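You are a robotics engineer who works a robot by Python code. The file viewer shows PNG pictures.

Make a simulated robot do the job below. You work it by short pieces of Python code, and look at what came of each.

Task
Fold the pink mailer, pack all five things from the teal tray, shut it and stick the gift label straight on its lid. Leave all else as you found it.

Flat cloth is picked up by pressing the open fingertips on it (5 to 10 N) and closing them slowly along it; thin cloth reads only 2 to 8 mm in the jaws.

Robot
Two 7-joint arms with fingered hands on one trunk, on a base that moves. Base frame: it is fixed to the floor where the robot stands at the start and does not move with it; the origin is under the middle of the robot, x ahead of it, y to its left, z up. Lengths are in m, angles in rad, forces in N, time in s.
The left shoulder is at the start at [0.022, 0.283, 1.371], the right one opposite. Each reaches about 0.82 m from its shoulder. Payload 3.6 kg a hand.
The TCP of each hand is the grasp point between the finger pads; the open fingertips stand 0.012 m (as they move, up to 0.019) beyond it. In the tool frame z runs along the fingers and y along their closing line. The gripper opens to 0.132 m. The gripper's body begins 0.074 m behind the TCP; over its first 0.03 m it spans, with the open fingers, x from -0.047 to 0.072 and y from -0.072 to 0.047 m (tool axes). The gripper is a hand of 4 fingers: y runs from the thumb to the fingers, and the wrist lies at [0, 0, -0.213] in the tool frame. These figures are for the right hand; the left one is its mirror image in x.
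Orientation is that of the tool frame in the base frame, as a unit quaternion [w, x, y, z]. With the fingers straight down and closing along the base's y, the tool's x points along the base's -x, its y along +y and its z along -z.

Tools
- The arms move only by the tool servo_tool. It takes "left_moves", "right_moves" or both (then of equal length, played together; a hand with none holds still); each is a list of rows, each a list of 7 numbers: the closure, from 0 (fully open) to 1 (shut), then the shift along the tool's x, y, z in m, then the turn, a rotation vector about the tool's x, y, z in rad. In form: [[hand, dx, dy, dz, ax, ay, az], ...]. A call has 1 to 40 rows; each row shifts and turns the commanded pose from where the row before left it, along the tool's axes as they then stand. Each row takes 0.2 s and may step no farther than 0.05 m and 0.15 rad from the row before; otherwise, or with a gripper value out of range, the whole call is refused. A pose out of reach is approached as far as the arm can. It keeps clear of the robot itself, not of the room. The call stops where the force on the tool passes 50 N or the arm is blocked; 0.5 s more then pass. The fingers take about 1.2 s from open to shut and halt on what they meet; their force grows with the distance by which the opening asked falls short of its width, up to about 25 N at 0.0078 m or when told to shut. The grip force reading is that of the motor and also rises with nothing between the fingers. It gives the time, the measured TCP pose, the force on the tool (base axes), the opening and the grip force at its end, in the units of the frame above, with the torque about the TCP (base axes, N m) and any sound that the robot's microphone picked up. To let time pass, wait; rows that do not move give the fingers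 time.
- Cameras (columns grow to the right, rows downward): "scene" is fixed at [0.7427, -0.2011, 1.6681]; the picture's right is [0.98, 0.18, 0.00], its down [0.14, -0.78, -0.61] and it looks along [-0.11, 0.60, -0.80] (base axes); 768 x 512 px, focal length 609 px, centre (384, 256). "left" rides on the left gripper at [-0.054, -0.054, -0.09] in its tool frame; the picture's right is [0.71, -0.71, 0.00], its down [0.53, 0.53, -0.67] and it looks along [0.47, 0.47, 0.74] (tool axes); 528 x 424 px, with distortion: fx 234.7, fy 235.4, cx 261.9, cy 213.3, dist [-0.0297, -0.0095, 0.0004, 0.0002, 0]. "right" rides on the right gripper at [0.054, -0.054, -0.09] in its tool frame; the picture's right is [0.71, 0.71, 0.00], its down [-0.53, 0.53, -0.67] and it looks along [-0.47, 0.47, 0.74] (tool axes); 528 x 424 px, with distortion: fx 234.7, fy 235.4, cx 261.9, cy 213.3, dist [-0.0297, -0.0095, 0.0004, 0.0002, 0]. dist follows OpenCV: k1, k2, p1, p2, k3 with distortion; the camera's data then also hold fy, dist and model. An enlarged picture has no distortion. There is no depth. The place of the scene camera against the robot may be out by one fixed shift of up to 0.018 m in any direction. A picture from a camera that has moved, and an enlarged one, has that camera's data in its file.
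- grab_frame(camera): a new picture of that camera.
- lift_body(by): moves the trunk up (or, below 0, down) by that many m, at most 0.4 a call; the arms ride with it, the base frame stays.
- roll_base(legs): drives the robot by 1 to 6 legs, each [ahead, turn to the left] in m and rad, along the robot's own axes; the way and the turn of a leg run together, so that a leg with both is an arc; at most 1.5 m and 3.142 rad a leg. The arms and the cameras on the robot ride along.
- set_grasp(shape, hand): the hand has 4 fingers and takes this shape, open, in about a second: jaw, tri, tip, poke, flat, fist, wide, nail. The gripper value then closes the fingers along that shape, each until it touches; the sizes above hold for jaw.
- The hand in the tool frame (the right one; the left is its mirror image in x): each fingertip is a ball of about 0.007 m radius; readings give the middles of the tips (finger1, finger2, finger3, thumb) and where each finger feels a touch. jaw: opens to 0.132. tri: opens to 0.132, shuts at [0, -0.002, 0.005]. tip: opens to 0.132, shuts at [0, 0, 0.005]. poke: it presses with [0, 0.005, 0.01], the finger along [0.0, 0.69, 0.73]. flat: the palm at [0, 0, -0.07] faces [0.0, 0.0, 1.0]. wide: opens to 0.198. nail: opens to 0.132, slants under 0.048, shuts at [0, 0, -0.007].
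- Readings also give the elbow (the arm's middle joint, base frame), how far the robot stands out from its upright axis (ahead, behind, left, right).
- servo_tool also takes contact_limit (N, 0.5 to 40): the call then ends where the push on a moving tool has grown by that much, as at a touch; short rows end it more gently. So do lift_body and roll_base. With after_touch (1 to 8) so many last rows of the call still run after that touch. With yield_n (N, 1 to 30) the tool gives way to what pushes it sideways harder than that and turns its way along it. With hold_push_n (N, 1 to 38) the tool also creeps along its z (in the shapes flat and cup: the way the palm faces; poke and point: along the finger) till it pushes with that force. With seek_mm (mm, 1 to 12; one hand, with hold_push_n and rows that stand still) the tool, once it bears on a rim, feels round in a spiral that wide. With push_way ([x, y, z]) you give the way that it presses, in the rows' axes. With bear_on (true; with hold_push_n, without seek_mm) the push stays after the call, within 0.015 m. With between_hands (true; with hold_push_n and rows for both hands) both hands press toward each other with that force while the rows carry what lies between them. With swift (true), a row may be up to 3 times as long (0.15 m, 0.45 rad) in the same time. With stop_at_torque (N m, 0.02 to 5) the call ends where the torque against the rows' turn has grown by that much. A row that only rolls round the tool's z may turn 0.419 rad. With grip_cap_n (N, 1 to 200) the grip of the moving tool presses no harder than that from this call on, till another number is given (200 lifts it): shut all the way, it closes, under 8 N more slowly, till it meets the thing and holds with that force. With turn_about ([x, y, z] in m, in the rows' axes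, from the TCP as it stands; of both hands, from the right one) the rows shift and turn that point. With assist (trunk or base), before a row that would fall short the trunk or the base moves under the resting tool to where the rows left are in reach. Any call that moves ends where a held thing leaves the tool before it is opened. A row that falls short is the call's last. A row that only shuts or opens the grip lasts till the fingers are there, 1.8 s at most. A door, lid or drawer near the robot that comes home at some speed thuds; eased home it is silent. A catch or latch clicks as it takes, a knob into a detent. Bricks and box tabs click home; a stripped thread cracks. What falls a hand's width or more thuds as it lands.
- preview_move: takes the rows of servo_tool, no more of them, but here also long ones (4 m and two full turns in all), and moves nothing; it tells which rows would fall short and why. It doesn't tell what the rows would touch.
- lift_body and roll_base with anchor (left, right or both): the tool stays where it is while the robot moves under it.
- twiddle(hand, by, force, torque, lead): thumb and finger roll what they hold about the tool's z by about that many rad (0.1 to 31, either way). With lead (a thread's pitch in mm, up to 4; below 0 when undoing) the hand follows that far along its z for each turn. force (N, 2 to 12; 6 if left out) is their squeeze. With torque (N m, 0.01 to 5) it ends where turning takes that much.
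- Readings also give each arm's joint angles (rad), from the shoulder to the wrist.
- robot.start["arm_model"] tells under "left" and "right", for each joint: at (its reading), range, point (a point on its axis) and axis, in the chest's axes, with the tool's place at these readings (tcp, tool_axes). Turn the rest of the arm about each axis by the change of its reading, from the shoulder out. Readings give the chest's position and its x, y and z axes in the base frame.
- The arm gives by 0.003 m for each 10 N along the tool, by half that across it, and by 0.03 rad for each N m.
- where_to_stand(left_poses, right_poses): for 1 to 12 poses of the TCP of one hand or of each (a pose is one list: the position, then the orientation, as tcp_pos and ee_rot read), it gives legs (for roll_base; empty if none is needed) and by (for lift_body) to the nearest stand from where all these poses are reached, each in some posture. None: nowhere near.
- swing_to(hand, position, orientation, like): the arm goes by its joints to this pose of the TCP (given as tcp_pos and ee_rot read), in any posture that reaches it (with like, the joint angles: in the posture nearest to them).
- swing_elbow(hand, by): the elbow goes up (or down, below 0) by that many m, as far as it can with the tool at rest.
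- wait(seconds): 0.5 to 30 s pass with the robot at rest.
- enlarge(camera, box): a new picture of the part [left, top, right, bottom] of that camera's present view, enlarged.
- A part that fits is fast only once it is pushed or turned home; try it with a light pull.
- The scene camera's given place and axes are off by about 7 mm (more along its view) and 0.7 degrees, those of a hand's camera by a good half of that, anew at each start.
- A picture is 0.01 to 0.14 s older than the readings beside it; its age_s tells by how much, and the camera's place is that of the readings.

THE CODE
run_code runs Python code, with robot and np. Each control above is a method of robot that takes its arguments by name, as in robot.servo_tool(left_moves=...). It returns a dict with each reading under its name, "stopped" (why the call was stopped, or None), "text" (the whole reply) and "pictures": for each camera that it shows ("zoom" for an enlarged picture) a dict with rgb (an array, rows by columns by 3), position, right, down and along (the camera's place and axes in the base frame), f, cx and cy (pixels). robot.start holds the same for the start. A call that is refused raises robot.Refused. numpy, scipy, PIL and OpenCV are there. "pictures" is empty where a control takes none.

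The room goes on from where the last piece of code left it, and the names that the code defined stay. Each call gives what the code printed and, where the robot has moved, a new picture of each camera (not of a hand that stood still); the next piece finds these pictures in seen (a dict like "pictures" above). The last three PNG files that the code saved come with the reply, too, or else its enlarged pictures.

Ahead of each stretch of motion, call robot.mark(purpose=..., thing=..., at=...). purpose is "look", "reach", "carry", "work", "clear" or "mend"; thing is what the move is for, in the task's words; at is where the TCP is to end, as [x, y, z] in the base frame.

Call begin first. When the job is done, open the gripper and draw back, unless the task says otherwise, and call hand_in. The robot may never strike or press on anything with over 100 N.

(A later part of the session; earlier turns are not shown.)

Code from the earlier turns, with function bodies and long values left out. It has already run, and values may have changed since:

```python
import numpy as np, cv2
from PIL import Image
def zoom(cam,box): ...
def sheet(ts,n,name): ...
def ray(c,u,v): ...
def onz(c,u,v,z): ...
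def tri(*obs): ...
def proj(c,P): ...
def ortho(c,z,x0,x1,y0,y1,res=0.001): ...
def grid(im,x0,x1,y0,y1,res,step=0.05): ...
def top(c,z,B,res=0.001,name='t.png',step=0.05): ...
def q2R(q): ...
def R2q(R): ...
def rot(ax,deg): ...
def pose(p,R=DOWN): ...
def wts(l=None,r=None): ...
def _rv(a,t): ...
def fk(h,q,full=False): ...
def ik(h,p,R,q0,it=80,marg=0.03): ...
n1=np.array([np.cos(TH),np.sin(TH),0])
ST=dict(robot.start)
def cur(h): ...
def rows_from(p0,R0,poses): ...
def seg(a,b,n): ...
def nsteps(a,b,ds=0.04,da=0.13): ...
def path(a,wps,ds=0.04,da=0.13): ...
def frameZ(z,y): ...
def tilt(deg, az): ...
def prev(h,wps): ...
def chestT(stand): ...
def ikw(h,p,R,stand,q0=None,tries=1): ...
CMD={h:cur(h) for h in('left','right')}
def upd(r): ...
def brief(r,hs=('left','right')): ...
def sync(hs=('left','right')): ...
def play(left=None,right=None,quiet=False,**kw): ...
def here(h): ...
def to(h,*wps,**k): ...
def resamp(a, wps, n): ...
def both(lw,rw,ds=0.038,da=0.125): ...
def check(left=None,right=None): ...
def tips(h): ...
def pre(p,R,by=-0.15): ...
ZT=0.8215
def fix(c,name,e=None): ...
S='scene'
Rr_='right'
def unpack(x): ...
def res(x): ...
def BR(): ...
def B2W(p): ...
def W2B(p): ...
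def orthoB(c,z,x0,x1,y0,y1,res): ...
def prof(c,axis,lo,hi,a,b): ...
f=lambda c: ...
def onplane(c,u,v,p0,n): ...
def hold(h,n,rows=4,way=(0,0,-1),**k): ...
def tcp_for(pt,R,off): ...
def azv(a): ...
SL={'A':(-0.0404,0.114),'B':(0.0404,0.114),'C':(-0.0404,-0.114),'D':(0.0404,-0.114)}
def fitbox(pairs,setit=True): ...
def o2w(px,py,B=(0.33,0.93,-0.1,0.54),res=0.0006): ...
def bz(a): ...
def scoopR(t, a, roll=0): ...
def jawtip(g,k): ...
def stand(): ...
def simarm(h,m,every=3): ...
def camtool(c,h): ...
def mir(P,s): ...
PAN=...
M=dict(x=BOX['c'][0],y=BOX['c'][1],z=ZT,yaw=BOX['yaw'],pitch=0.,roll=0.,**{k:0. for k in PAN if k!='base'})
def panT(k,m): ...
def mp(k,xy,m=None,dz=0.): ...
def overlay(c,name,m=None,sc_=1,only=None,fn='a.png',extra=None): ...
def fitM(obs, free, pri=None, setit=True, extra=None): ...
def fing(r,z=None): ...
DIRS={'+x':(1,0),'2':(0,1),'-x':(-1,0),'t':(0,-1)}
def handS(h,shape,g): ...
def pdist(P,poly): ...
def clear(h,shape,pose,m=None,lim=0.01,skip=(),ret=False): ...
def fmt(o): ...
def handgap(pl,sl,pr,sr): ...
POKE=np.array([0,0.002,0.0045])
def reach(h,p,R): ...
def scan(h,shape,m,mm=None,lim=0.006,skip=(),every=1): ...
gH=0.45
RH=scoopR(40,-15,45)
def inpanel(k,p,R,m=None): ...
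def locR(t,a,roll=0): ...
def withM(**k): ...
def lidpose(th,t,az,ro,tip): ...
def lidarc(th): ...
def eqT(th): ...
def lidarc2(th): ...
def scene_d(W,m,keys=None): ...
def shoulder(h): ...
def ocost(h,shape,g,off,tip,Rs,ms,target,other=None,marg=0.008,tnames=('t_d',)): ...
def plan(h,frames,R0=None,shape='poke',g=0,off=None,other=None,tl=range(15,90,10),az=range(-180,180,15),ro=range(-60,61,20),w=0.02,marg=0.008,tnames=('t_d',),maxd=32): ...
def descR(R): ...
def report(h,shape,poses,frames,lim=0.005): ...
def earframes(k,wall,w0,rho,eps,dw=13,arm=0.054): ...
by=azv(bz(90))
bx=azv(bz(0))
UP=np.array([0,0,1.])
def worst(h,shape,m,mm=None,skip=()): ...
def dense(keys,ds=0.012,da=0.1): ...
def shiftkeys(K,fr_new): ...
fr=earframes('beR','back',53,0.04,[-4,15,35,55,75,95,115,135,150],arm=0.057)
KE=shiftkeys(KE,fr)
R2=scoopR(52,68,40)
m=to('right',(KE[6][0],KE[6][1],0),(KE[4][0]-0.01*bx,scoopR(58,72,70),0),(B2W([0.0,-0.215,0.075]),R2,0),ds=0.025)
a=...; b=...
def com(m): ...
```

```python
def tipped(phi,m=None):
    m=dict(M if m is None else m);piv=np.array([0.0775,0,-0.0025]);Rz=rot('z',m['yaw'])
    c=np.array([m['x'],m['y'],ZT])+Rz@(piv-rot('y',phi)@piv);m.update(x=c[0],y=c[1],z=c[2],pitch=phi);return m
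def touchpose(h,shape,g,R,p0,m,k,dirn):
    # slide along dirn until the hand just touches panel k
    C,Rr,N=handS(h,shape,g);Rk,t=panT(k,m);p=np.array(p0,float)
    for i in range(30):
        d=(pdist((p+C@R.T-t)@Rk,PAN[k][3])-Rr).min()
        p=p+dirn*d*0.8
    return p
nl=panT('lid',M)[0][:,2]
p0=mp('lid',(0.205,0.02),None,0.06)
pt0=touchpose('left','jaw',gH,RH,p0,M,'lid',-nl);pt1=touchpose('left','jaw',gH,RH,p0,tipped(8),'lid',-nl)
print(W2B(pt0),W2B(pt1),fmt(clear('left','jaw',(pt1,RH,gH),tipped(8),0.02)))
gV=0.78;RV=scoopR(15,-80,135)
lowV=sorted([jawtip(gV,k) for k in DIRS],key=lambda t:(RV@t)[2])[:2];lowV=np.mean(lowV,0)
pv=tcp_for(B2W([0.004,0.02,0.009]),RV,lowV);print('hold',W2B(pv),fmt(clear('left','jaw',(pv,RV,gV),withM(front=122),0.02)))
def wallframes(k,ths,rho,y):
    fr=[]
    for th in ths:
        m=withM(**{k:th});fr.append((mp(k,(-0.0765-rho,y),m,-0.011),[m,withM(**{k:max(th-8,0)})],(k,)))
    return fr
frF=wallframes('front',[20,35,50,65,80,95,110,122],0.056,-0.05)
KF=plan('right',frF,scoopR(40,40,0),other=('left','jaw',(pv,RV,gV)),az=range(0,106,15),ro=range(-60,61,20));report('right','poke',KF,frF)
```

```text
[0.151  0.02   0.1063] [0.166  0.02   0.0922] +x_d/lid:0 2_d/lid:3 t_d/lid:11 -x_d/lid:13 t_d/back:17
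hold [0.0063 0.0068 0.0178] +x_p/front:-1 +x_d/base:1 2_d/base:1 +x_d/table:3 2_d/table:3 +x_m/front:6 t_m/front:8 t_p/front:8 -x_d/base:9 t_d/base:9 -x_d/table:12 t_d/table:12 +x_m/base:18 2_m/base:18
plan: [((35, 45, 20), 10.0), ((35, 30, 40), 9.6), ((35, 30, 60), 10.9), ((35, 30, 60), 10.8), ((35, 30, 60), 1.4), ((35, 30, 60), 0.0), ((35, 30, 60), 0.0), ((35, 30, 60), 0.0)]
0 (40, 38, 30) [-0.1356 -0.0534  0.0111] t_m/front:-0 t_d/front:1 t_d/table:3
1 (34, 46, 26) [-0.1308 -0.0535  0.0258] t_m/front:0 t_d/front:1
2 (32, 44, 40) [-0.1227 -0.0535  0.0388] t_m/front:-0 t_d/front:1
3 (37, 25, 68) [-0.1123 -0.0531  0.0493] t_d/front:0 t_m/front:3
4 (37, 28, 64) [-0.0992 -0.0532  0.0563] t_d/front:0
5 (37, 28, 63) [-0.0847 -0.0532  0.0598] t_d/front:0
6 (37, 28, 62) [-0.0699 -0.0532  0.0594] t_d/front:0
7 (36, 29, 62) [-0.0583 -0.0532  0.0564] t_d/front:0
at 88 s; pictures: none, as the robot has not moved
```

```python
sync(('left',))
pl,_=CMD['left']
pt1=touchpose('left','jaw',gH,RH,p0,tipped(7),'lid',-nl)
RF0=scoopR(38,38,22);fdir=azv(bz(38))
tipF=B2W([-0.131,-0.05,0.014]);pF=tcp_for(tipF,RF0,POKE);pFo=pF-0.04*fdir
mm=both([(pl+0.03*UP+0.01*bx,RH,gH),(pt0+0.035*nl,RH,gH),(pt0+0.008*nl,RH,gH)],[(B2W([-0.12,-0.16,0.07]),scoopR(42,50,28),0),(pFo+0.035*UP,RF0,0),(pFo,RF0,0)],ds=0.03)
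mt=path(mm['left'][-1],[(pt1,RH,gH)],ds=0.005)
w1=worst('left','jaw',mm['left'][1:]);w2=worst('right','poke',mm['right']);w3=worst('right','poke',mm['right'][-1:],tipped(8))
print(min(handgap(a_,'jaw',b_,'poke')[0] for a_,b_ in zip(mm['left'],mm['right'])))
simarm('left',mm['left']+mt,5)
if check(left=mm['left']+mt,right=mm['right']) and min(w1,w2,w3)>0:
    robot.mark(purpose='reach',thing='pink mailer lid',at=[float(x) for x in pt0])
    r=play(**mm,quiet=True)
    robot.mark(purpose='work',thing='pink mailer lid',at=[float(x) for x in pt1])
    r=play(left=mt)
    b=zoom('scene',[150,180,560,512]);a=robot.grab_frame(camera='right')['pictures']['right']
    overlay(b,S,tipped(7));overlay(a,Rr_,tipped(7),sc_=2,fn='b.png',only=['front','feR','feL','base'])
```

```text
CLEAR left 
CLEAR right 
CLEAR right -x_d/front:-1 -x_m/front:5
0.08
0 [ 0.06 -0.09 -0.62  2.01 -0.31 -1.45  1.15] e0.0000 elbow u0.243 v0.191 z0.915
5 [ 0.3  -0.11 -0.42  1.92 -0.18 -1.55  1.06] e0.0000 elbow u0.315 v0.182 z0.933
10 [ 0.5  -0.09 -0.26  1.68 -0.08 -1.48  1.01] e0.0000 elbow u0.374 v0.186 z0.961
15 [ 0.53 -0.08 -0.25  1.59 -0.07 -1.4   1.01] e0.0000 elbow u0.380 v0.187 z0.965
16 [ 0.53 -0.08 -0.24  1.57 -0.06 -1.39  1.01] e0.0000 elbow u0.381 v0.187 z0.966
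PREVIEW: every row is in reach
at 88 s; pictures: scene
```

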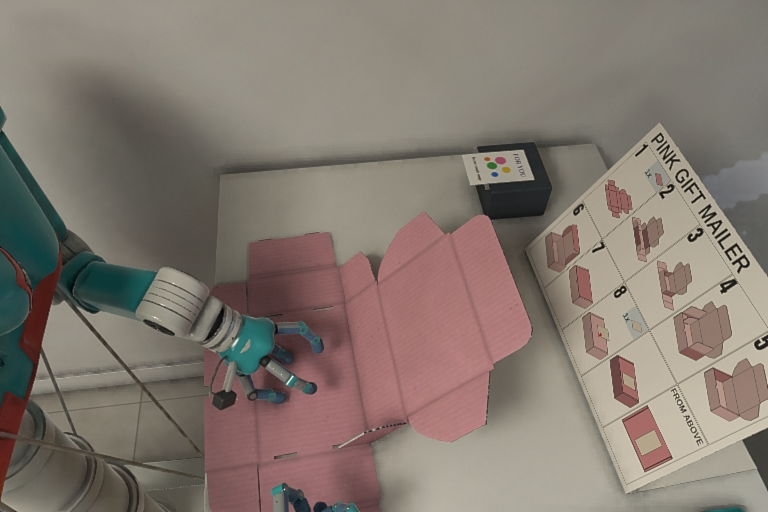

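```python
RF0=scoopR(38,32,25)
for ph_ in(5,7,8):
  for zt in(0.011,0.016,0.02):
    print(ph_,zt,fmt(clear('right','poke',(tcp_for(B2W([-0.132,-0.05,zt]),RF0,POKE),RF0,0),tipped(ph_),0.004)))
tipF=B2W([-0.132,-0.05,0.015]);pF=tcp_for(tipF,RF0,POKE);pFo=pF-0.036*bx-0.008*by
mm=both([(pl+0.03*UP+0.01*bx,RH,gH),(pt0+0.035*nl,RH,gH),(pt0+0.008*nl,RH,gH)],[(B2W([-0.12,-0.16,0.07]),scoopR(42,50,28),0),(pFo+0.035*UP,RF0,0),(pFo,RF0,0)],ds=0.03)
w2=worst('right','poke',mm['right']);w3=worst('right','poke',mm['right'][-1:],tipped(8))
if check(left=mm['left']+mt,right=mm['right']) and min(w1,w2,w3)>0:
    robot.mark(purpose='reach',thing='pink mailer lid',at=[float(x) for x in pt0])
    r=play(**mm,quiet=True)
    robot.mark(purpose='work',thing='pink mailer lid',at=[float(x) for x in pt1])
    r=play(left=mt)
    b=zoom('scene',[150,180,560,512]);a=robot.grab_frame(camera='right')['pictures']['right']
    overlay(b,S,tipped(7));overlay(a,Rr_,tipped(7),sc_=2,fn='b.png',only=['front','feR','feL','base'])
```

```text
5 0.011 t_m/front:-7 t_d/front:-5
5 0.016 t_d/front:-9 t_m/front:-6
5 0.02 t_d/front:-7 t_m/front:-3
7 0.011 t_m/front:1 t_d/front:3 -x_d/front:4
7 0.016 t_m/front:-4 t_d/front:-2
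7 0.02 t_m/front:-7 t_d/front:-6
8 0.011 -x_d/front:0
8 0.016 t_m/front:-0 t_d/front:2
8 0.02 t_m/front:-4 t_d/front:-2
CLEAR right 
CLEAR right -x_d/front:3
PREVIEW: right hand would fall short: row 10 (row 10: the arm would meet the robot's body; short by 0.017 m and 0.052 rad; another posture of the arm reaches the last pose; with assist the robot looks for a place from which the rows are in reach)
at 88 s; pictures: scene
```

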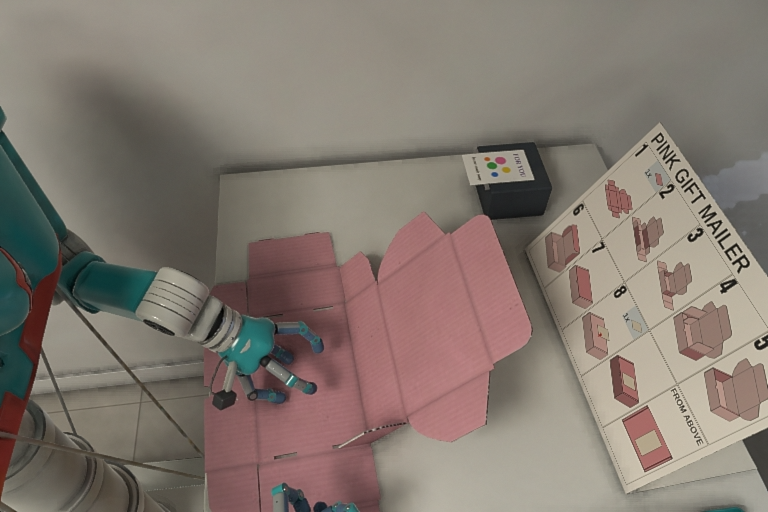

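```python
RF0=scoopR(37,37,28)
tipF=B2W([-0.133,-0.07,0.011]);pF=tcp_for(tipF,RF0,POKE);pFo=pF-0.036*bx-0.012*by
mm=both([(pl+0.03*UP+0.01*bx,RH,gH),(pt0+0.035*nl,RH,gH),(pt0+0.008*nl,RH,gH)],[(B2W([-0.12,-0.17,0.06]),scoopR(42,52,30),0),(pFo+0.03*UP-0.01*by,RF0,0),(pFo,RF0,0)],ds=0.03)
w2=worst('right','poke',mm['right']);w3=worst('right','poke',mm['right'][-1:],tipped(8));worst('right','poke',[(pF,RF0,0)],tipped(7))
if check(left=mm['left']+mt,right=mm['right']) and min(w1,w2,w3)>0:
    robot.mark(purpose='reach',thing='pink mailer lid',at=[float(x) for x in pt0])
    r=play(**mm,quiet=True)
    robot.mark(purpose='work',thing='pink mailer lid',at=[float(x) for x in pt1])
    r=play(left=mt)
    b=zoom('scene',[150,180,560,512]);a=robot.grab_frame(camera='right')['pictures']['right']
    overlay(b,S,tipped(7));overlay(a,Rr_,tipped(7),sc_=2,fn='b.png',only=['front','feR','feL','base'])
```

```text
CLEAR right 
CLEAR right -x_d/front:-0 -x_d/feR:3 -x_m/front:4 -x_m/feR:5
CLEAR right t_m/front:-1 t_d/front:2 -x_d/front:5 t_d/table:5
PREVIEW: every row is in reach
at 88 s; pictures: scene
```

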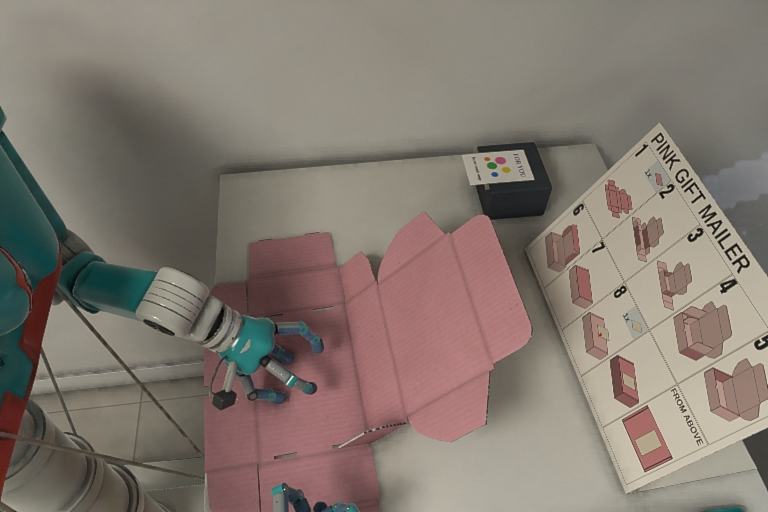

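```python
mm=both([(pl+0.03*UP+0.01*bx,RH,gH),(pt0+0.035*nl,RH,gH),(pt0+0.008*nl,RH,gH)],[(B2W([-0.12,-0.17,0.06]),scoopR(42,52,30),0),(pFo+0.03*UP-0.01*by,RF0,0),(pFo+0.005*UP,RF0,0)],ds=0.03)
w3=worst('right','poke',mm['right'][-1:],tipped(8))
if check(left=mm['left']+mt,right=mm['right']) and min(w1,w2,w3)>0:
    robot.mark(purpose='reach',thing='pink mailer lid',at=[float(x) for x in pt0])
    r=play(**mm,quiet=True)
    robot.mark(purpose='work',thing='pink mailer lid',at=[float(x) for x in pt1])
    r=play(left=mt)
    b=zoom('scene',[150,180,560,512]);a=robot.grab_frame(camera='right')['pictures']['right']
    overlay(b,S,tipped(7));overlay(a,Rr_,tipped(7),sc_=2,fn='b.png',only=['front','feR','feL','base'])
```

```text
CLEAR right -x_d/front:4
PREVIEW: every row is in reach
t 92.0 stopped: None
left p [0.712, 0.2636, 0.9093] F [-0.3, 0.8, 0.3] T [0.01, 0.0, -0.01] gap 0.0728 ff 0.1 q [0.531, -0.079, -0.243, 1.58, -0.072, -1.389, 1.009] elbow [0.3104 0.2925 0.9595] v=0.191
right p [0.4335, 0.0435, 0.8399] F [-1.0, -0.1, -0.3] T [-0.03, -0.03, -0.03] gap 0.0 ff 0.2 q [0.412, 0.522, -1.368, 2.328, -0.01, -1.429, 0.396] elbow [ 0.4521 -0.3337  0.963 ] v=-0.450
  > left joints allow a turn about the tool's z of: [6.283, -0.175]
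at 92 s; pictures: scene, right, left, a.png, b.png
```

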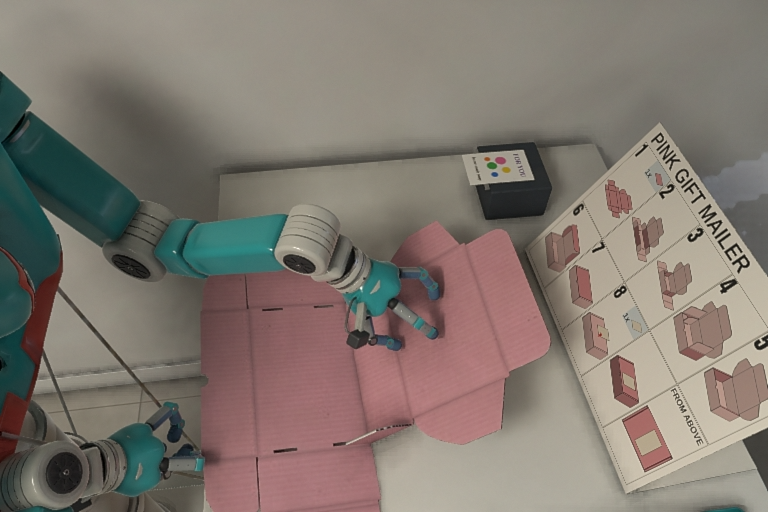

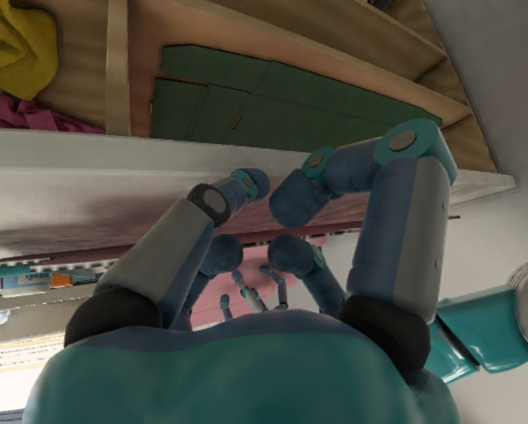

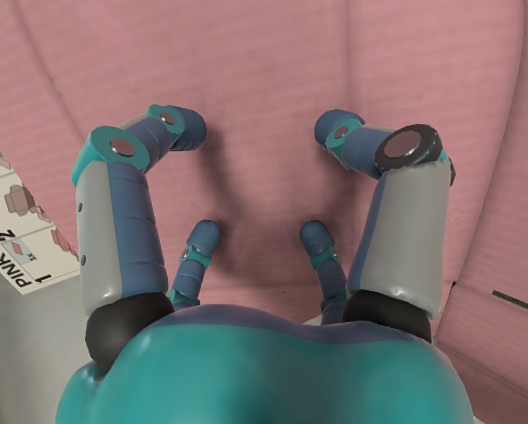

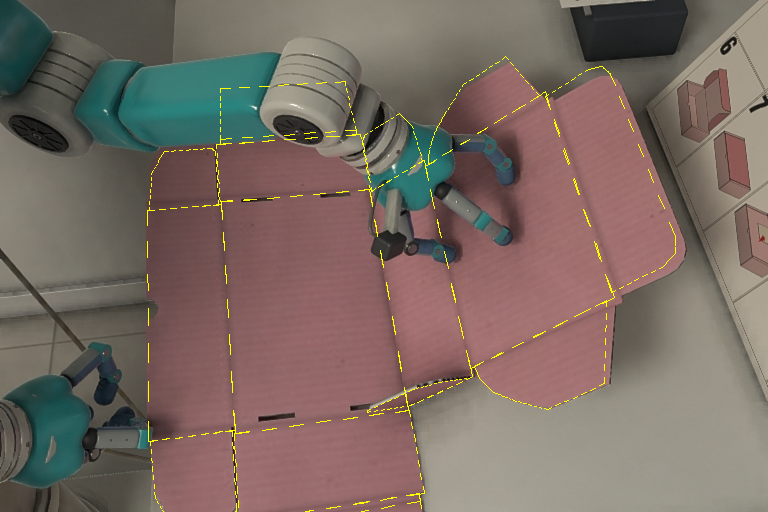

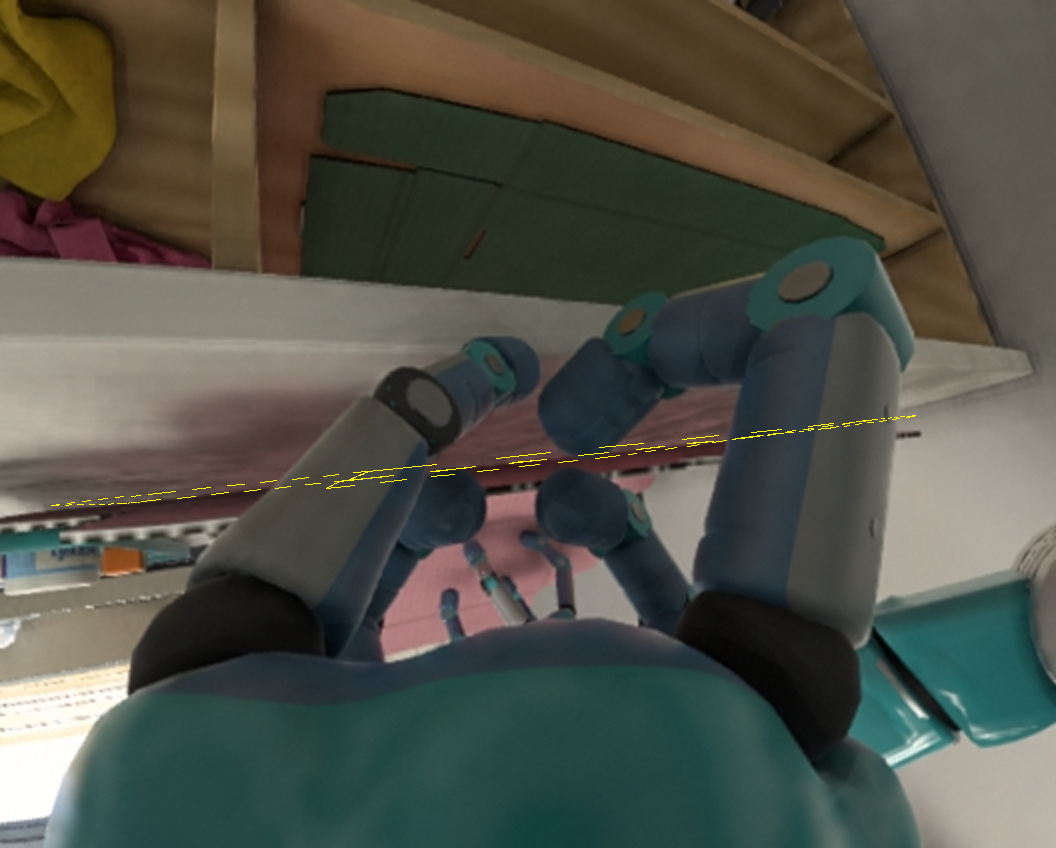

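```python
for ph_ in(7,8,9,10,11):
    m_=tipped(ph_);c=fix(a,Rr_)
    print(ph_,proj(c,[mp('feL',(-.131,.189),m_),mp('front',(-.1485,-.117),m_),mp('front',(-.1485,0.011),m_),mp('front',(-.1485,-0.06),m_),mp('feR',(-.1438,-.164),m_)]).round(1).tolist())
    print('    ',fmt(clear('right','poke',(cur('right')[0],cur('right')[1],0),m_,0.006)),'|',fmt(clear('right','poke',(pF+0.005*UP,RF0,0),m_,0.006)))
a2=zoom('right',[0,180,264,320]);a3=zoom('right',[230,160,480,300])
print(CMD['right'][0],cur('right')[0],CMD['left'][0],cur('left')[0])
```

```text
7 [[456.2, 208.0], [184.1, 235.3], [361.0, 217.4], [279.4, 225.7], [78.4, 246.3]]
      | t_m/front:-5 t_d/front:-3
8 [[456.7, 211.1], [184.7, 243.0], [361.7, 222.6], [280.1, 232.0], [78.8, 254.7]]
     -x_d/front:5 | t_m/front:-2 t_d/front:1
9 [[457.2, 214.2], [185.4, 250.6], [362.4, 227.8], [280.8, 238.4], [79.3, 263.1]]
     -x_d/front:2 -x_d/feR:5 -x_m/front:6 | t_m/front:2 -x_d/front:2 t_d/front:5 2_d/front:5
10 [[457.6, 217.3], [186.0, 258.2], [362.9, 233.0], [281.4, 244.8], [79.9, 271.6]]
     -x_d/front:-1 -x_m/front:2 -x_m/feR:4 -x_d/feR:4 | -x_d/front:-1 2_d/front:1 t_m/front:5
11 [[457.9, 220.4], [186.6, 265.9], [363.5, 238.3], [282.0, 251.2], [80.6, 280.0]]
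     -x_d/front:-1 -x_m/front:-1 -x_m/feR:1 -x_d/feR:3 | -x_d/front:-5 2_d/front:-3 -x_m/front:3
[0.435  0.0437 0.84  ] [0.4335 0.0435 0.8399] [0.7116 0.2621 0.9149] [0.712  0.2636 0.9093]
at 92 s; pictures: 208_zoom.png, 209_zoom.png
```

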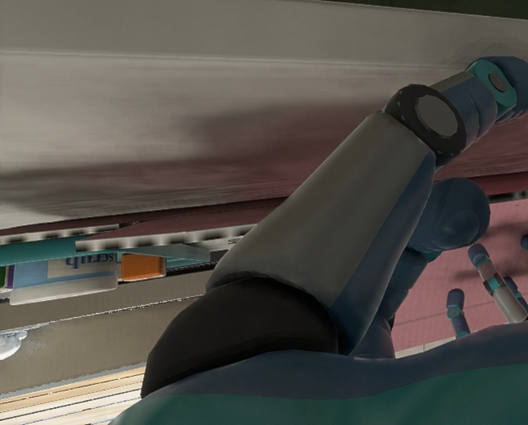

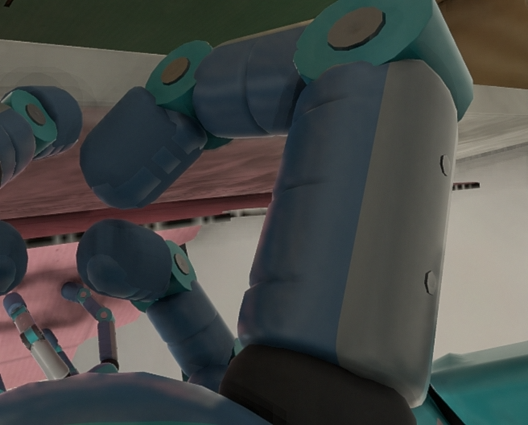

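```python
sync()
pF2=pF+0.009*UP
m=to('right',(CMD['right'][0]+0.004*UP+0.004*bx,RF0,0),(pF2+0.001*bx,RF0,0),ds=0.008)
worst('right','poke',m,tipped(9.8))
robot.mark(purpose='reach',thing='pink mailer front wall',at=[float(x) for x in pF2])
r=play(right=m)
a3=zoom('right',[140,130,400,320]);print(W2B(tips('right')))
```

```text
CLEAR right t_m/front:1 -x_d/front:1 t_d/front:4 -x_d/feR:4 -x_m/front:6
t 94.4 stopped: None
left p [0.7119, 0.2632, 0.9091] F [0.6, 0.3, -0.3] T [0.0, 0.0, 0.04] gap 0.0731 ff 0.0 q [0.531, -0.079, -0.244, 1.58, -0.072, -1.389, 1.009] elbow [0.3119 0.2893 0.9642] v=0.187
right p [0.4673, 0.0676, 0.8437] F [0.1, -0.1, -0.2] T [0.01, -0.01, -0.06] gap 0.0 ff 0.0 q [0.48, 0.487, -1.293, 2.241, 0.103, -1.384, 0.37] elbow [ 0.4707 -0.3177  0.9674] v=-0.440
  > right joints allow a turn about the tool's z of: [2.443, -3.665]
[[-0.161  -0.075   0.0386]
 [-0.141  -0.0689  0.0545]
 [-0.1305 -0.0932  0.0498]
 [-0.1307 -0.0721  0.0177]]
at 94 s; pictures: scene, right, 211_zoom.png
```

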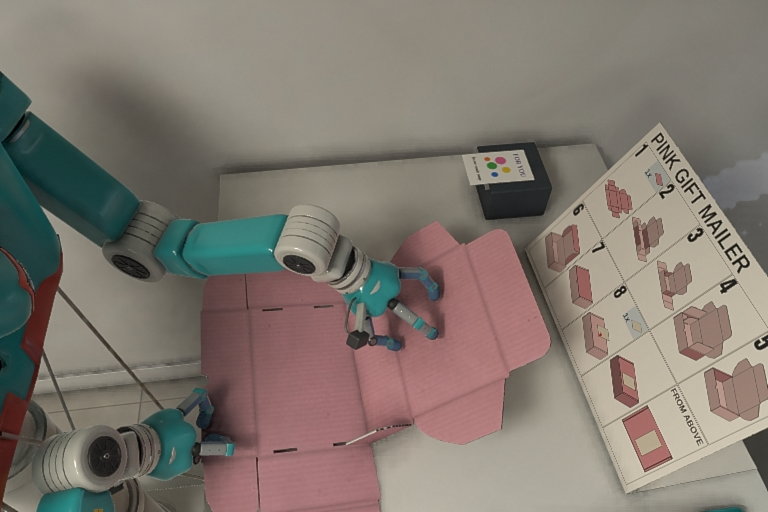

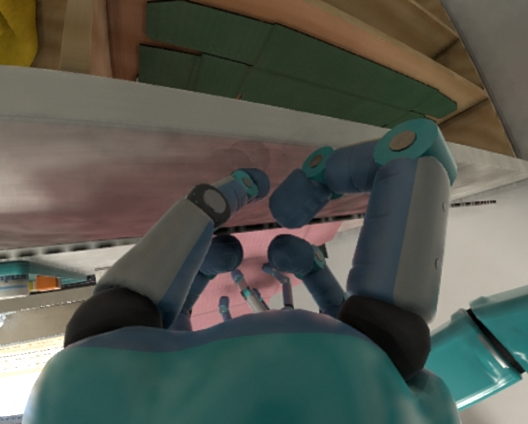

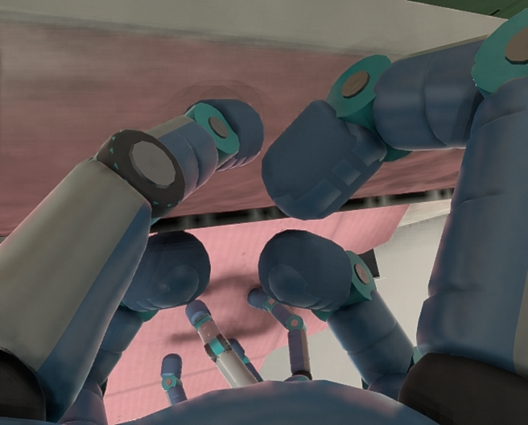

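```python
pv=tcp_for(B2W([0.011,0.02,0.009]),RV,lowV)
pl,_=CMD['left']
m=to('left',(pl+0.022*nl,RH,gH),ds=0.008)
m+=path(m[-1],[(B2W([0.06,0.012,0.085]),scoopR(27,-40,85),0.65),(pv+0.02*UP,RV,gV)],ds=0.03)
w1=worst('left','jaw',m[2:],tipped(6));simarm('left',m,4)
if check(left=m) and w1>0:
    robot.mark(purpose='reach',thing='pink mailer',at=[float(x) for x in pv])
    r=play(left=m,quiet=True)
    r=play(left=to('left',(pv+0.003*UP,RV,gV),ds=0.005),quiet=True)
    robot.mark(purpose='work',thing='pink mailer',at=[float(x) for x in pv])
    hold('left',24,rows=7);print(W2B(tips('left')),ST['right_ft_force'],ST.get('right_touch'))
    b=zoom('scene',[150,180,560,512]);a3=zoom('right',[140,130,400,320])
```

```text
CLEAR left 
0 [ 0.51 -0.08 -0.25  1.6  -0.07 -1.4   1.01] e0.0001 elbow u0.378 v0.187 z0.962
4 [ 0.44 -0.16 -0.21  1.75 -0.04 -1.62  1.08] e0.0000 elbow u0.355 v0.168 z0.952
8 [ 0.38 -0.29 -0.11  1.74 -0.02 -1.89  1.26] e0.0000 elbow u0.332 v0.134 z0.952
9 [ 0.38 -0.31 -0.08  1.68 -0.02 -1.94  1.31] e0.0000 elbow u0.331 v0.128 z0.954
PREVIEW: every row is in reach
t 100.1 stopped: None
left p [0.5763, 0.1952, 0.8381] F [-2.3, 0.8, 24.0] T [0.28, 0.18, 0.09] gap 0.0296 ff 0.0 q [0.412, -0.091, -0.283, 1.646, 0.257, -1.852, 1.546] elbow [0.2791 0.2798 0.9437] v=0.188
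  > left_touch: [-, [0.004, 0.0183, 0.0123], [0.0182, 0.0041, 0.0124], -]
  > right_touch: [-, -, -, [-0.0035, -0.0031, -0.0031]]
  > left joints allow a turn about the tool's z of: [5.411, 0.0]
[[ 0.0323 -0.0071  0.0161]
 [ 0.026   0.0208  0.0095]
 [-0.      0.0151  0.0097]
 [ 0.0034 -0.0123  0.0151]] [-0.1, -2.2, -4.3] [None, None, None, [-0.0035, -0.0031, -0.0031]]
at 100 s; pictures: scene, left, 217_zoom.png, 218_zoom.png
```

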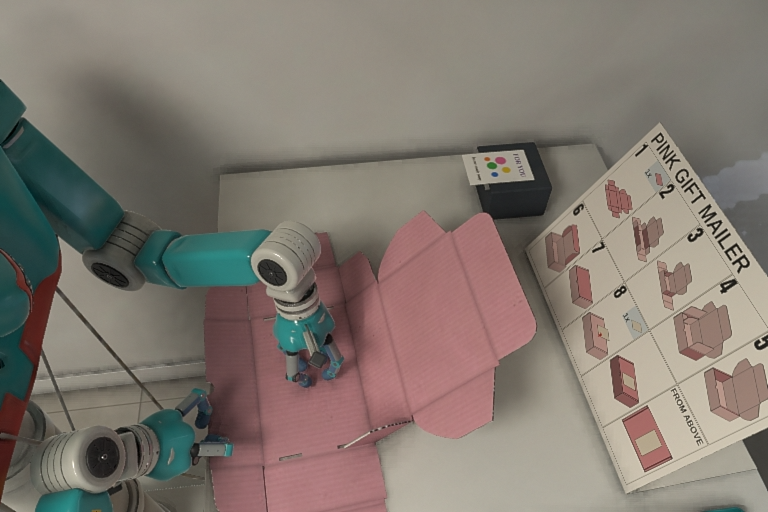

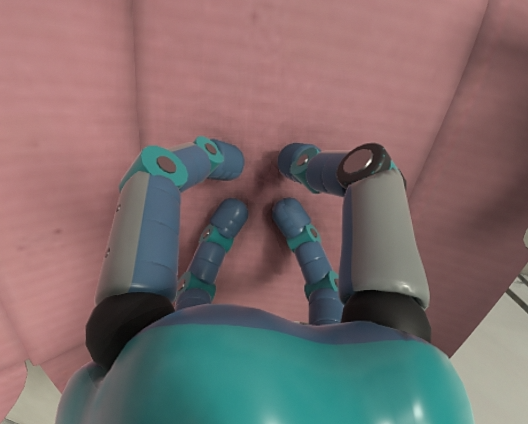

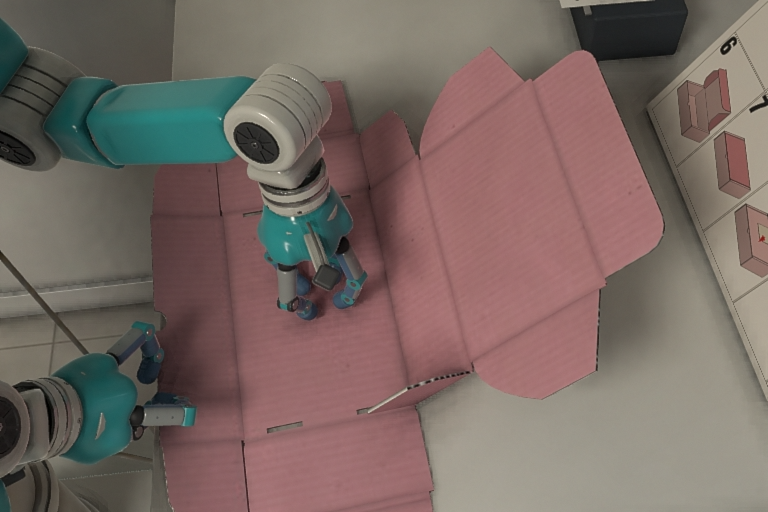

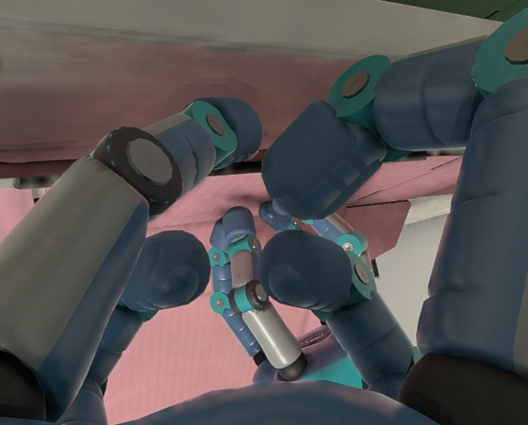

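```python
M.update(z=ZT,pitch=0,front=22)
fitM([(b,S,285,427,'base',SL['C']),(b,S,490,48,'flL',(.27,.1735)),(b,S,606,281,'lid',(.298,-.109)),(b,S,597,371,'flR',(.27,-.1735)),(b,S,529,79,'lid',(.298,.109)),(b,S,341,81,'iL',(.07,.2707)),(b,S,434,490,'oR',(.0775,-.1934)),(b,S,243,440,'base',(-.0775,-.119)),(b,S,220,215,'base',(-.0775,.119)),(b,S,394,111,'beL',(.131,.189)),(b,S,154,216,'front',(-.1485,.117))],['x','y','yaw','back','lid','front'])
bx=azv(bz(0));by=azv(bz(90))
sync(('right',));p,R=CMD['right'];tipnow=W2B(p+R@POKE);print(tipnow,inpanel('front',p+R@POKE,R)[0])
frF=wallframes('front',[35,50,65,80,95,110,122],0.055,tipnow[1]+0.004)
KF=plan('right',frF,R,other=('left','jaw',here('left')),az=range(0,106,15),ro=range(-20,81,20),w=0.04);report('right','poke',KF,frF)
print(fmt(clear('left','jaw',here('left'),withM(front=122),0.01)))
mF=to('right',*KF,ds=0.008,da=0.08);simarm('right',mF,5);check(right=mF)
```

```text
{'x': 0.5685, 'y': 0.1852, 'yaw': 22.6, 'back': 40.7, 'lid': 5.9, 'front': 19.7} res mm [-0.2  0.3  0.9 -2.7 -1.4  1.3  0.9  0.4  0.4 -1.1 -0.6  0.5 -0.5 -1.   0.4  1.5  1.8 -0.1  0.3 -0.4 -3.7 -0.3]
[-0.1382 -0.0654  0.0174] [-0.1404 -0.0654 -0.0044]
plan: [((25, 45, 20), 8.2), ((25, 45, 20), 14.9), ((25, 45, 40), 18.4), ((35, 30, 60), 5.5), ((35, 30, 60), 0.2), ((35, 30, 60), 0.0), ((35, 30, 60), 0.0)]
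0 (29, 48, 16) [-0.13   -0.0646  0.0255] t_m/front:-0 t_d/front:1
1 (27, 55, 20) [-0.1219 -0.0648  0.0382] t_m/front:0 t_d/front:1 2_d/front:5
2 (26, 41, 48) [-0.1111 -0.0646  0.0487] t_m/front:-0 t_d/front:0 -x_d/front:5
3 (34, 27, 66) [-0.0989 -0.0644  0.0555] t_d/front:0
4 (34, 28, 64) [-0.0847 -0.0645  0.059 ] t_d/front:0
5 (34, 29, 63) [-0.07   -0.0645  0.0587] t_d/front:0
6 (34, 30, 63) [-0.0586 -0.0645  0.0557] t_d/front:0
+x_d/base:-0 2_d/base:0 +x_d/table:2 2_d/table:2 +x_p/front:5 t_d/base:8 -x_d/base:8
0 [ 0.51  0.48 -1.26  2.22  0.22 -1.38  0.35] e0.0000 elbow u0.369 v-0.437 z0.974
5 [ 0.67  0.5  -1.2   2.16  0.59 -1.37  0.16] e0.0000 elbow u0.414 v-0.433 z1.007
10 [ 0.81  0.47 -1.31  2.17  0.48 -1.47  0.03] e0.0000 elbow u0.445 v-0.415 z1.031
15 [ 0.83  0.47 -1.33  2.14  0.38 -1.44  0.02] e0.0002 elbow u0.451 v-0.413 z1.037
18 [ 0.85  0.48 -1.31  2.08  0.41 -1.38 -0.02] e0.0001 elbow u0.454 v-0.414 z1.042
PREVIEW: every row is in reach
at 100 s; pictures: scene
```

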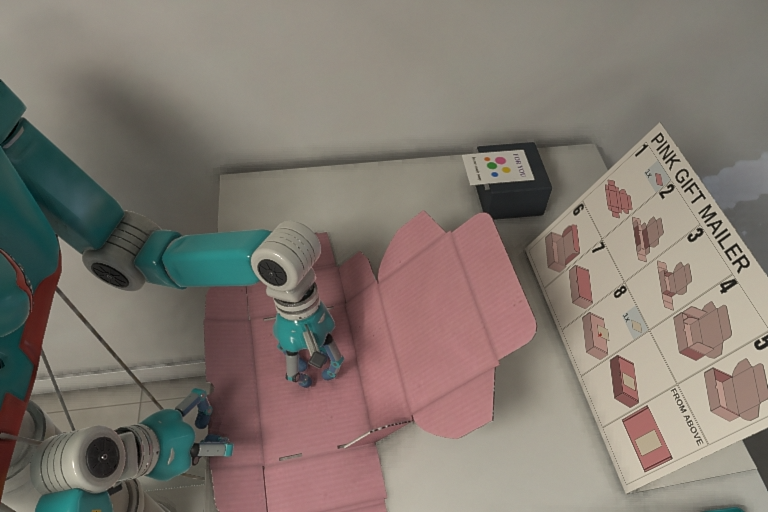

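```python
ors=[(32,42,24),(28,44,30),(28,39,45),(32,32,57),(34,30,60),(34,30,60),(34,30,60)]
KF=[(tcp_for(f[0],scoopR(*o),POKE),scoopR(*o),0) for f,o in zip(frF,ors)];report('right','poke',KF,frF)
mF=to('right',*KF,ds=0.009,da=0.09)
if check(right=mF):
    robot.mark(purpose='work',thing='pink mailer front wall',at=[float(x) for x in mF[-1][0]])
    r=play(right=mF+[mF[-1]]*2)
    b=zoom('scene',[150,180,560,512]);overlay(b,S,withM(front=120))
```

```text
0 (32, 42, 24) [-0.1302 -0.0646  0.0254] t_d/front:1 t_m/front:1
1 (28, 44, 30) [-0.1222 -0.0646  0.0382] t_d/front:1 t_m/front:2 2_d/front:5
2 (28, 39, 45) [-0.1114 -0.0646  0.0485] t_d/front:0 t_m/front:2 -x_d/front:4
3 (32, 32, 57) [-0.0988 -0.0645  0.0555] t_d/front:0
4 (34, 30, 60) [-0.0847 -0.0645  0.0589] t_d/front:0
5 (34, 30, 60) [-0.0701 -0.0645  0.0586] t_d/front:0
6 (34, 30, 60) [-0.0587 -0.0645  0.0556] t_d/front:0
PREVIEW: every row is in reach
t 104.0 stopped: None
left p [0.577, 0.1928, 0.8389] F [3.3, -0.1, 24.4] T [0.26, 0.19, -0.07] gap 0.0291 ff 0.2 q [0.412, -0.091, -0.283, 1.646, 0.257, -1.852, 1.545] elbow [0.2786 0.2811 0.9437] v=0.189
right p [0.5367, 0.1035, 0.8823] F [-3.9, -0.5, 0.4] T [-0.01, 0.05, 0.01] gap 0.0 ff 0.1 q [0.845, 0.482, -1.286, 2.1, 0.417, -1.388, 0.007] elbow [ 0.5559 -0.2657  1.0388] v=-0.414
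  > left_touch: [-, [0.0041, 0.0194, 0.0124], [0.0195, 0.0039, 0.0122], -]
  > right_touch: [-, -, -, [-0.0041, 0.0011, 0.0116]]
  > right joints allow a turn about the tool's z of: [2.793, -3.665]
at 104 s; pictures: scene, right, a.png
```

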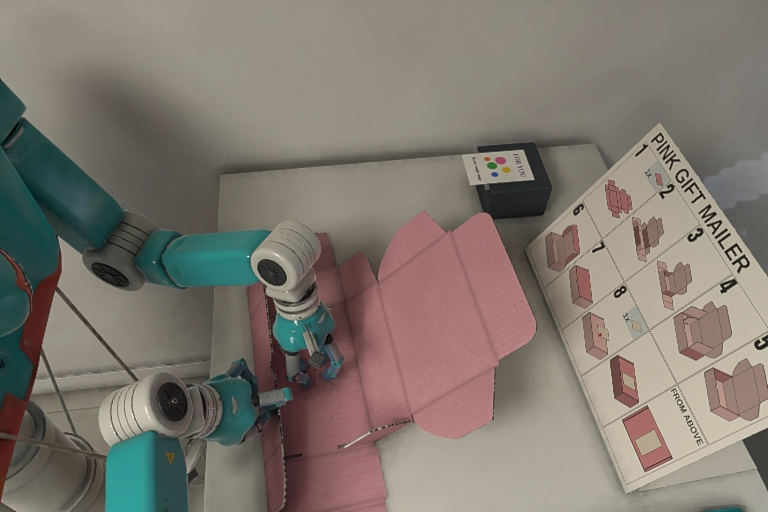

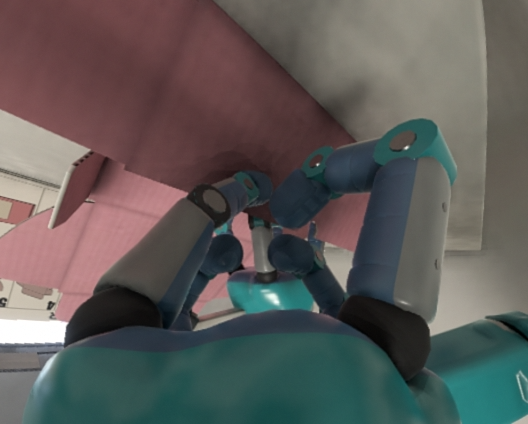

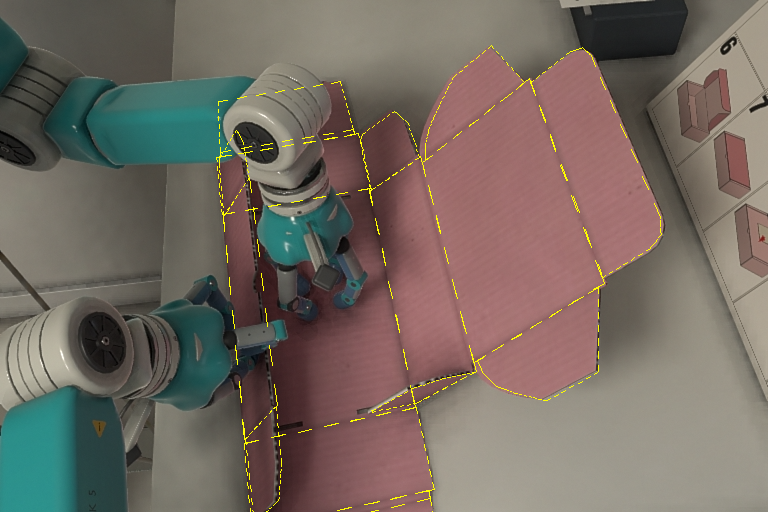

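```python
def fw(th,y,o,rho=0.055):
    R=scoopR(*o);return (tcp_for(mp('front',(-0.0765-rho,y),withM(front=th),-0.011),R,POKE),R,0)
m=to('right',fw(100,-0.075,(35,30,55)),fw(80,-0.095,(37,30,50)),fw(62,-0.13,(40,28,42),0.052),fw(45,-0.17,(44,25,32),0.05),ds=0.02)
for i,ps in enumerate(m):
    if i in(len(m)-1,len(m)-2): print(fmt(clear('right','poke',ps,withM(front=55),0.008)))
if check(right=m):
    robot.mark(purpose='reach',thing='pink mailer ear',at=[float(x) for x in m[-1][0]])
    r=play(right=m)
    b=zoom('scene',[150,180,560,512]);overlay(b,S,withM(front=57));a=robot.grab_frame(camera='right')['pictures']['right'];overlay(a,Rr_,withM(front=57),sc_=2,fn='b.png',only=['front','feR','feL'])
```

```text
2_d/feR:2 -x_d/feR:3 t_d/feR:4
2_d/feR:1 -x_d/feR:6 2_m/feR:7
PREVIEW: every row is in reach
t 107.0 stopped: None
left p [0.5773, 0.1939, 0.8404] F [2.5, -1.3, 26.0] T [0.29, 0.17, -0.05] gap 0.0295 ff 0.0 q [0.415, -0.093, -0.283, 1.646, 0.258, -1.855, 1.545] elbow [0.2796 0.2783 0.944 ] v=0.186
right p [0.524, -0.0204, 0.8545] F [-0.6, 0.3, -0.2] T [0.0, -0.02, 0.05] gap 0.0 ff 0.0 q [0.356, 0.806, -1.199, 2.377, -0.037, -1.206, 0.435] elbow [ 0.4524 -0.4144  1.0028] v=-0.527
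  > left_touch: [-, [0.0044, 0.0218, 0.0131], [0.0226, 0.004, 0.0122], -]
  > right joints allow a turn about the tool's z of: [3.142, -5.061]
at 107 s; pictures: scene, right, a.png, b.png
```

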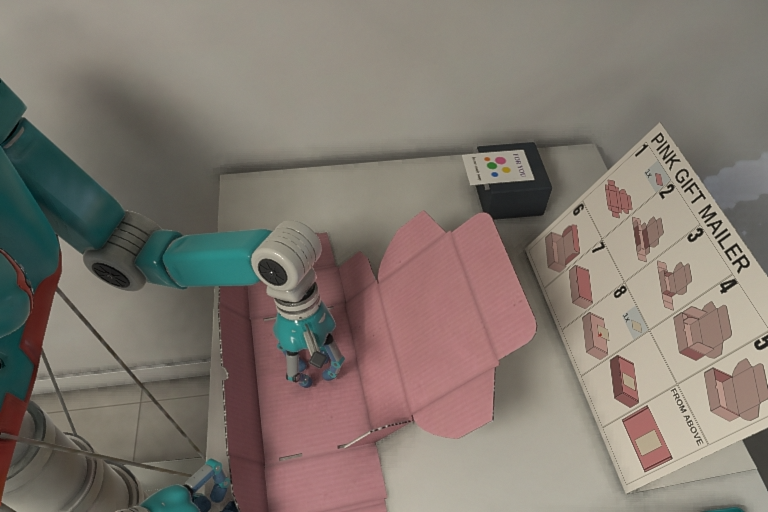

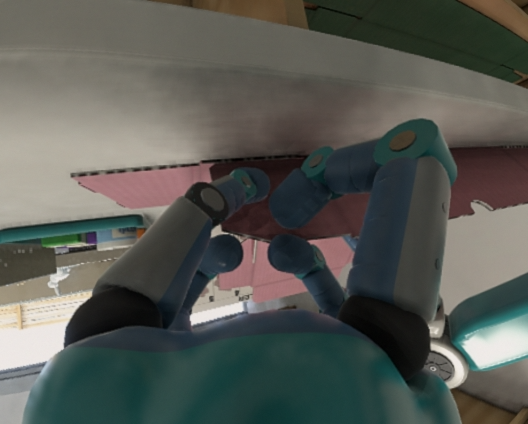

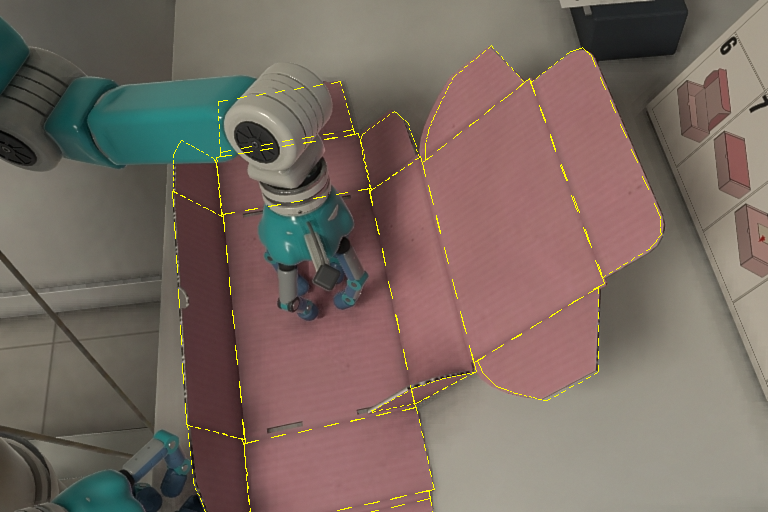

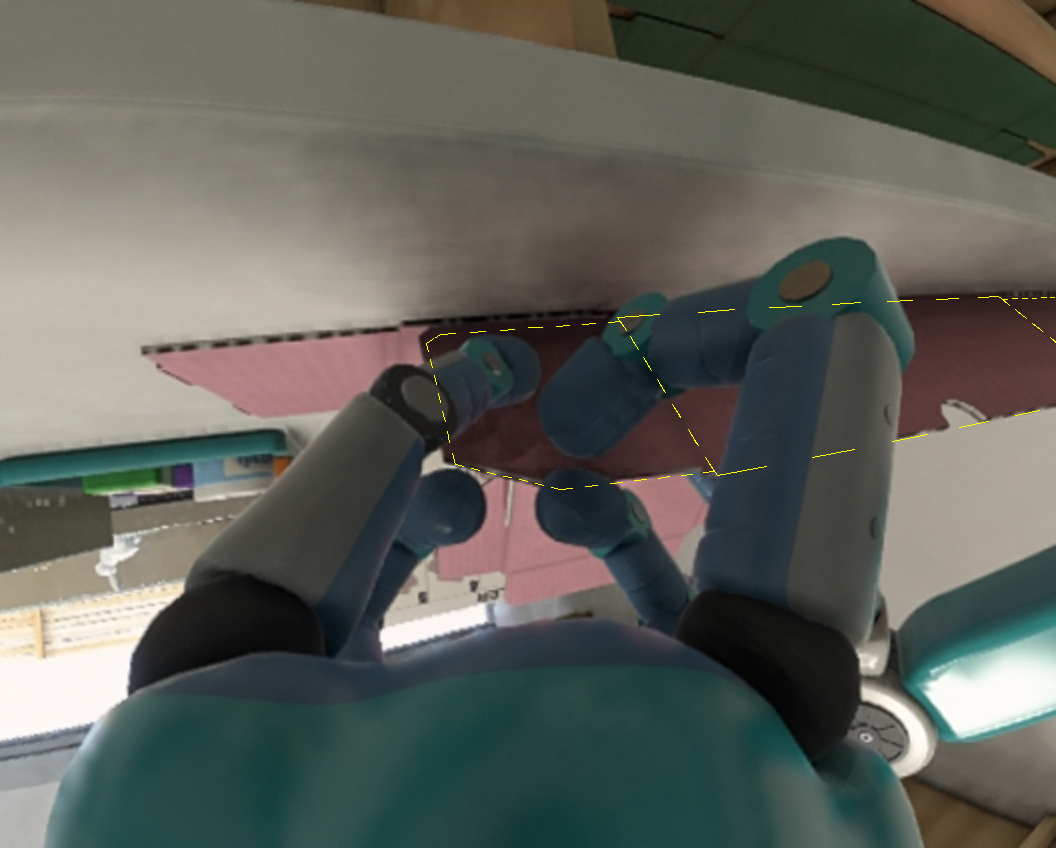

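```python
M['front']=57
fr=earframes('feR','front',57,0.04,[-2,18,38,58,78,98,115,128],dw=10,arm=0.055)
KE=plan('right',fr,CMD['right'][1],other=('left','jaw',here('left')),az=range(0,166,15),ro=range(-100,101,20),w=0.04);report('right','poke',KE,fr)
m=to('right',KE[0],ds=0.012)+dense(KE);simarm('right',m,4);check(right=m)
```

```text
plan: [((65, 45, 0), 24.4), ((65, 45, 0), 1.2), ((65, 45, 0), 0.0), ((55, 60, 0), 0.0), ((55, 75, -20), 0.0), ((55, 90, -40), 0.0), ((55, 90, -40), 0.0), ((55, 90, -40), 2.7)]
0 (69, 45, 2) [-0.1126 -0.1751  0.0262] t_d/feR:3 2_d/feR:5 t_m/table:5
1 (67, 49, -2) [-0.0904 -0.1764  0.039 ] t_d/feR:1
2 (62, 58, -8) [-0.0735 -0.1711  0.0472] t_d/feR:1
3 (60, 67, -15) [-0.0614 -0.1597  0.055 ] t_d/feR:1
4 (57, 76, -23) [-0.0548 -0.1436  0.0617] t_d/feR:1
5 (56, 82, -29) [-0.0545 -0.1248  0.0657] t_d/feR:1
6 (56, 89, -35) [-0.0585 -0.1084  0.066 ] t_d/feR:0
7 (56, 95, -40) [-0.0638 -0.0965  0.0639] t_d/feR:0
0 [ 0.29  0.87 -1.18  2.35 -0.07 -1.    0.5 ] e0.0000 elbow u0.296 v-0.546 z1.011
4 [ 0.03  0.89 -0.95  2.12 -0.23 -0.22  0.75] e0.0000 elbow u0.226 v-0.558 z1.005
8 [ 0.4   1.03 -1.18  2.1   0.05 -0.2   0.84] e0.0000 elbow u0.316 v-0.575 z1.059
12 [ 1.05  1.02 -1.72  1.98  0.42  0.01  0.97] e0.0000 elbow u0.436 v-0.542 z1.159
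16 [ 1.4   0.83 -2.05  1.84  0.54  0.25  1.19] e0.0000 elbow u0.495 v-0.474 z1.216
19 [ 1.5   0.7  -2.16  1.75  0.54  0.41  1.33] e0.0000 elbow u0.515 v-0.431 z1.231
PREVIEW: every row is in reach
at 107 s; pictures: scene
```

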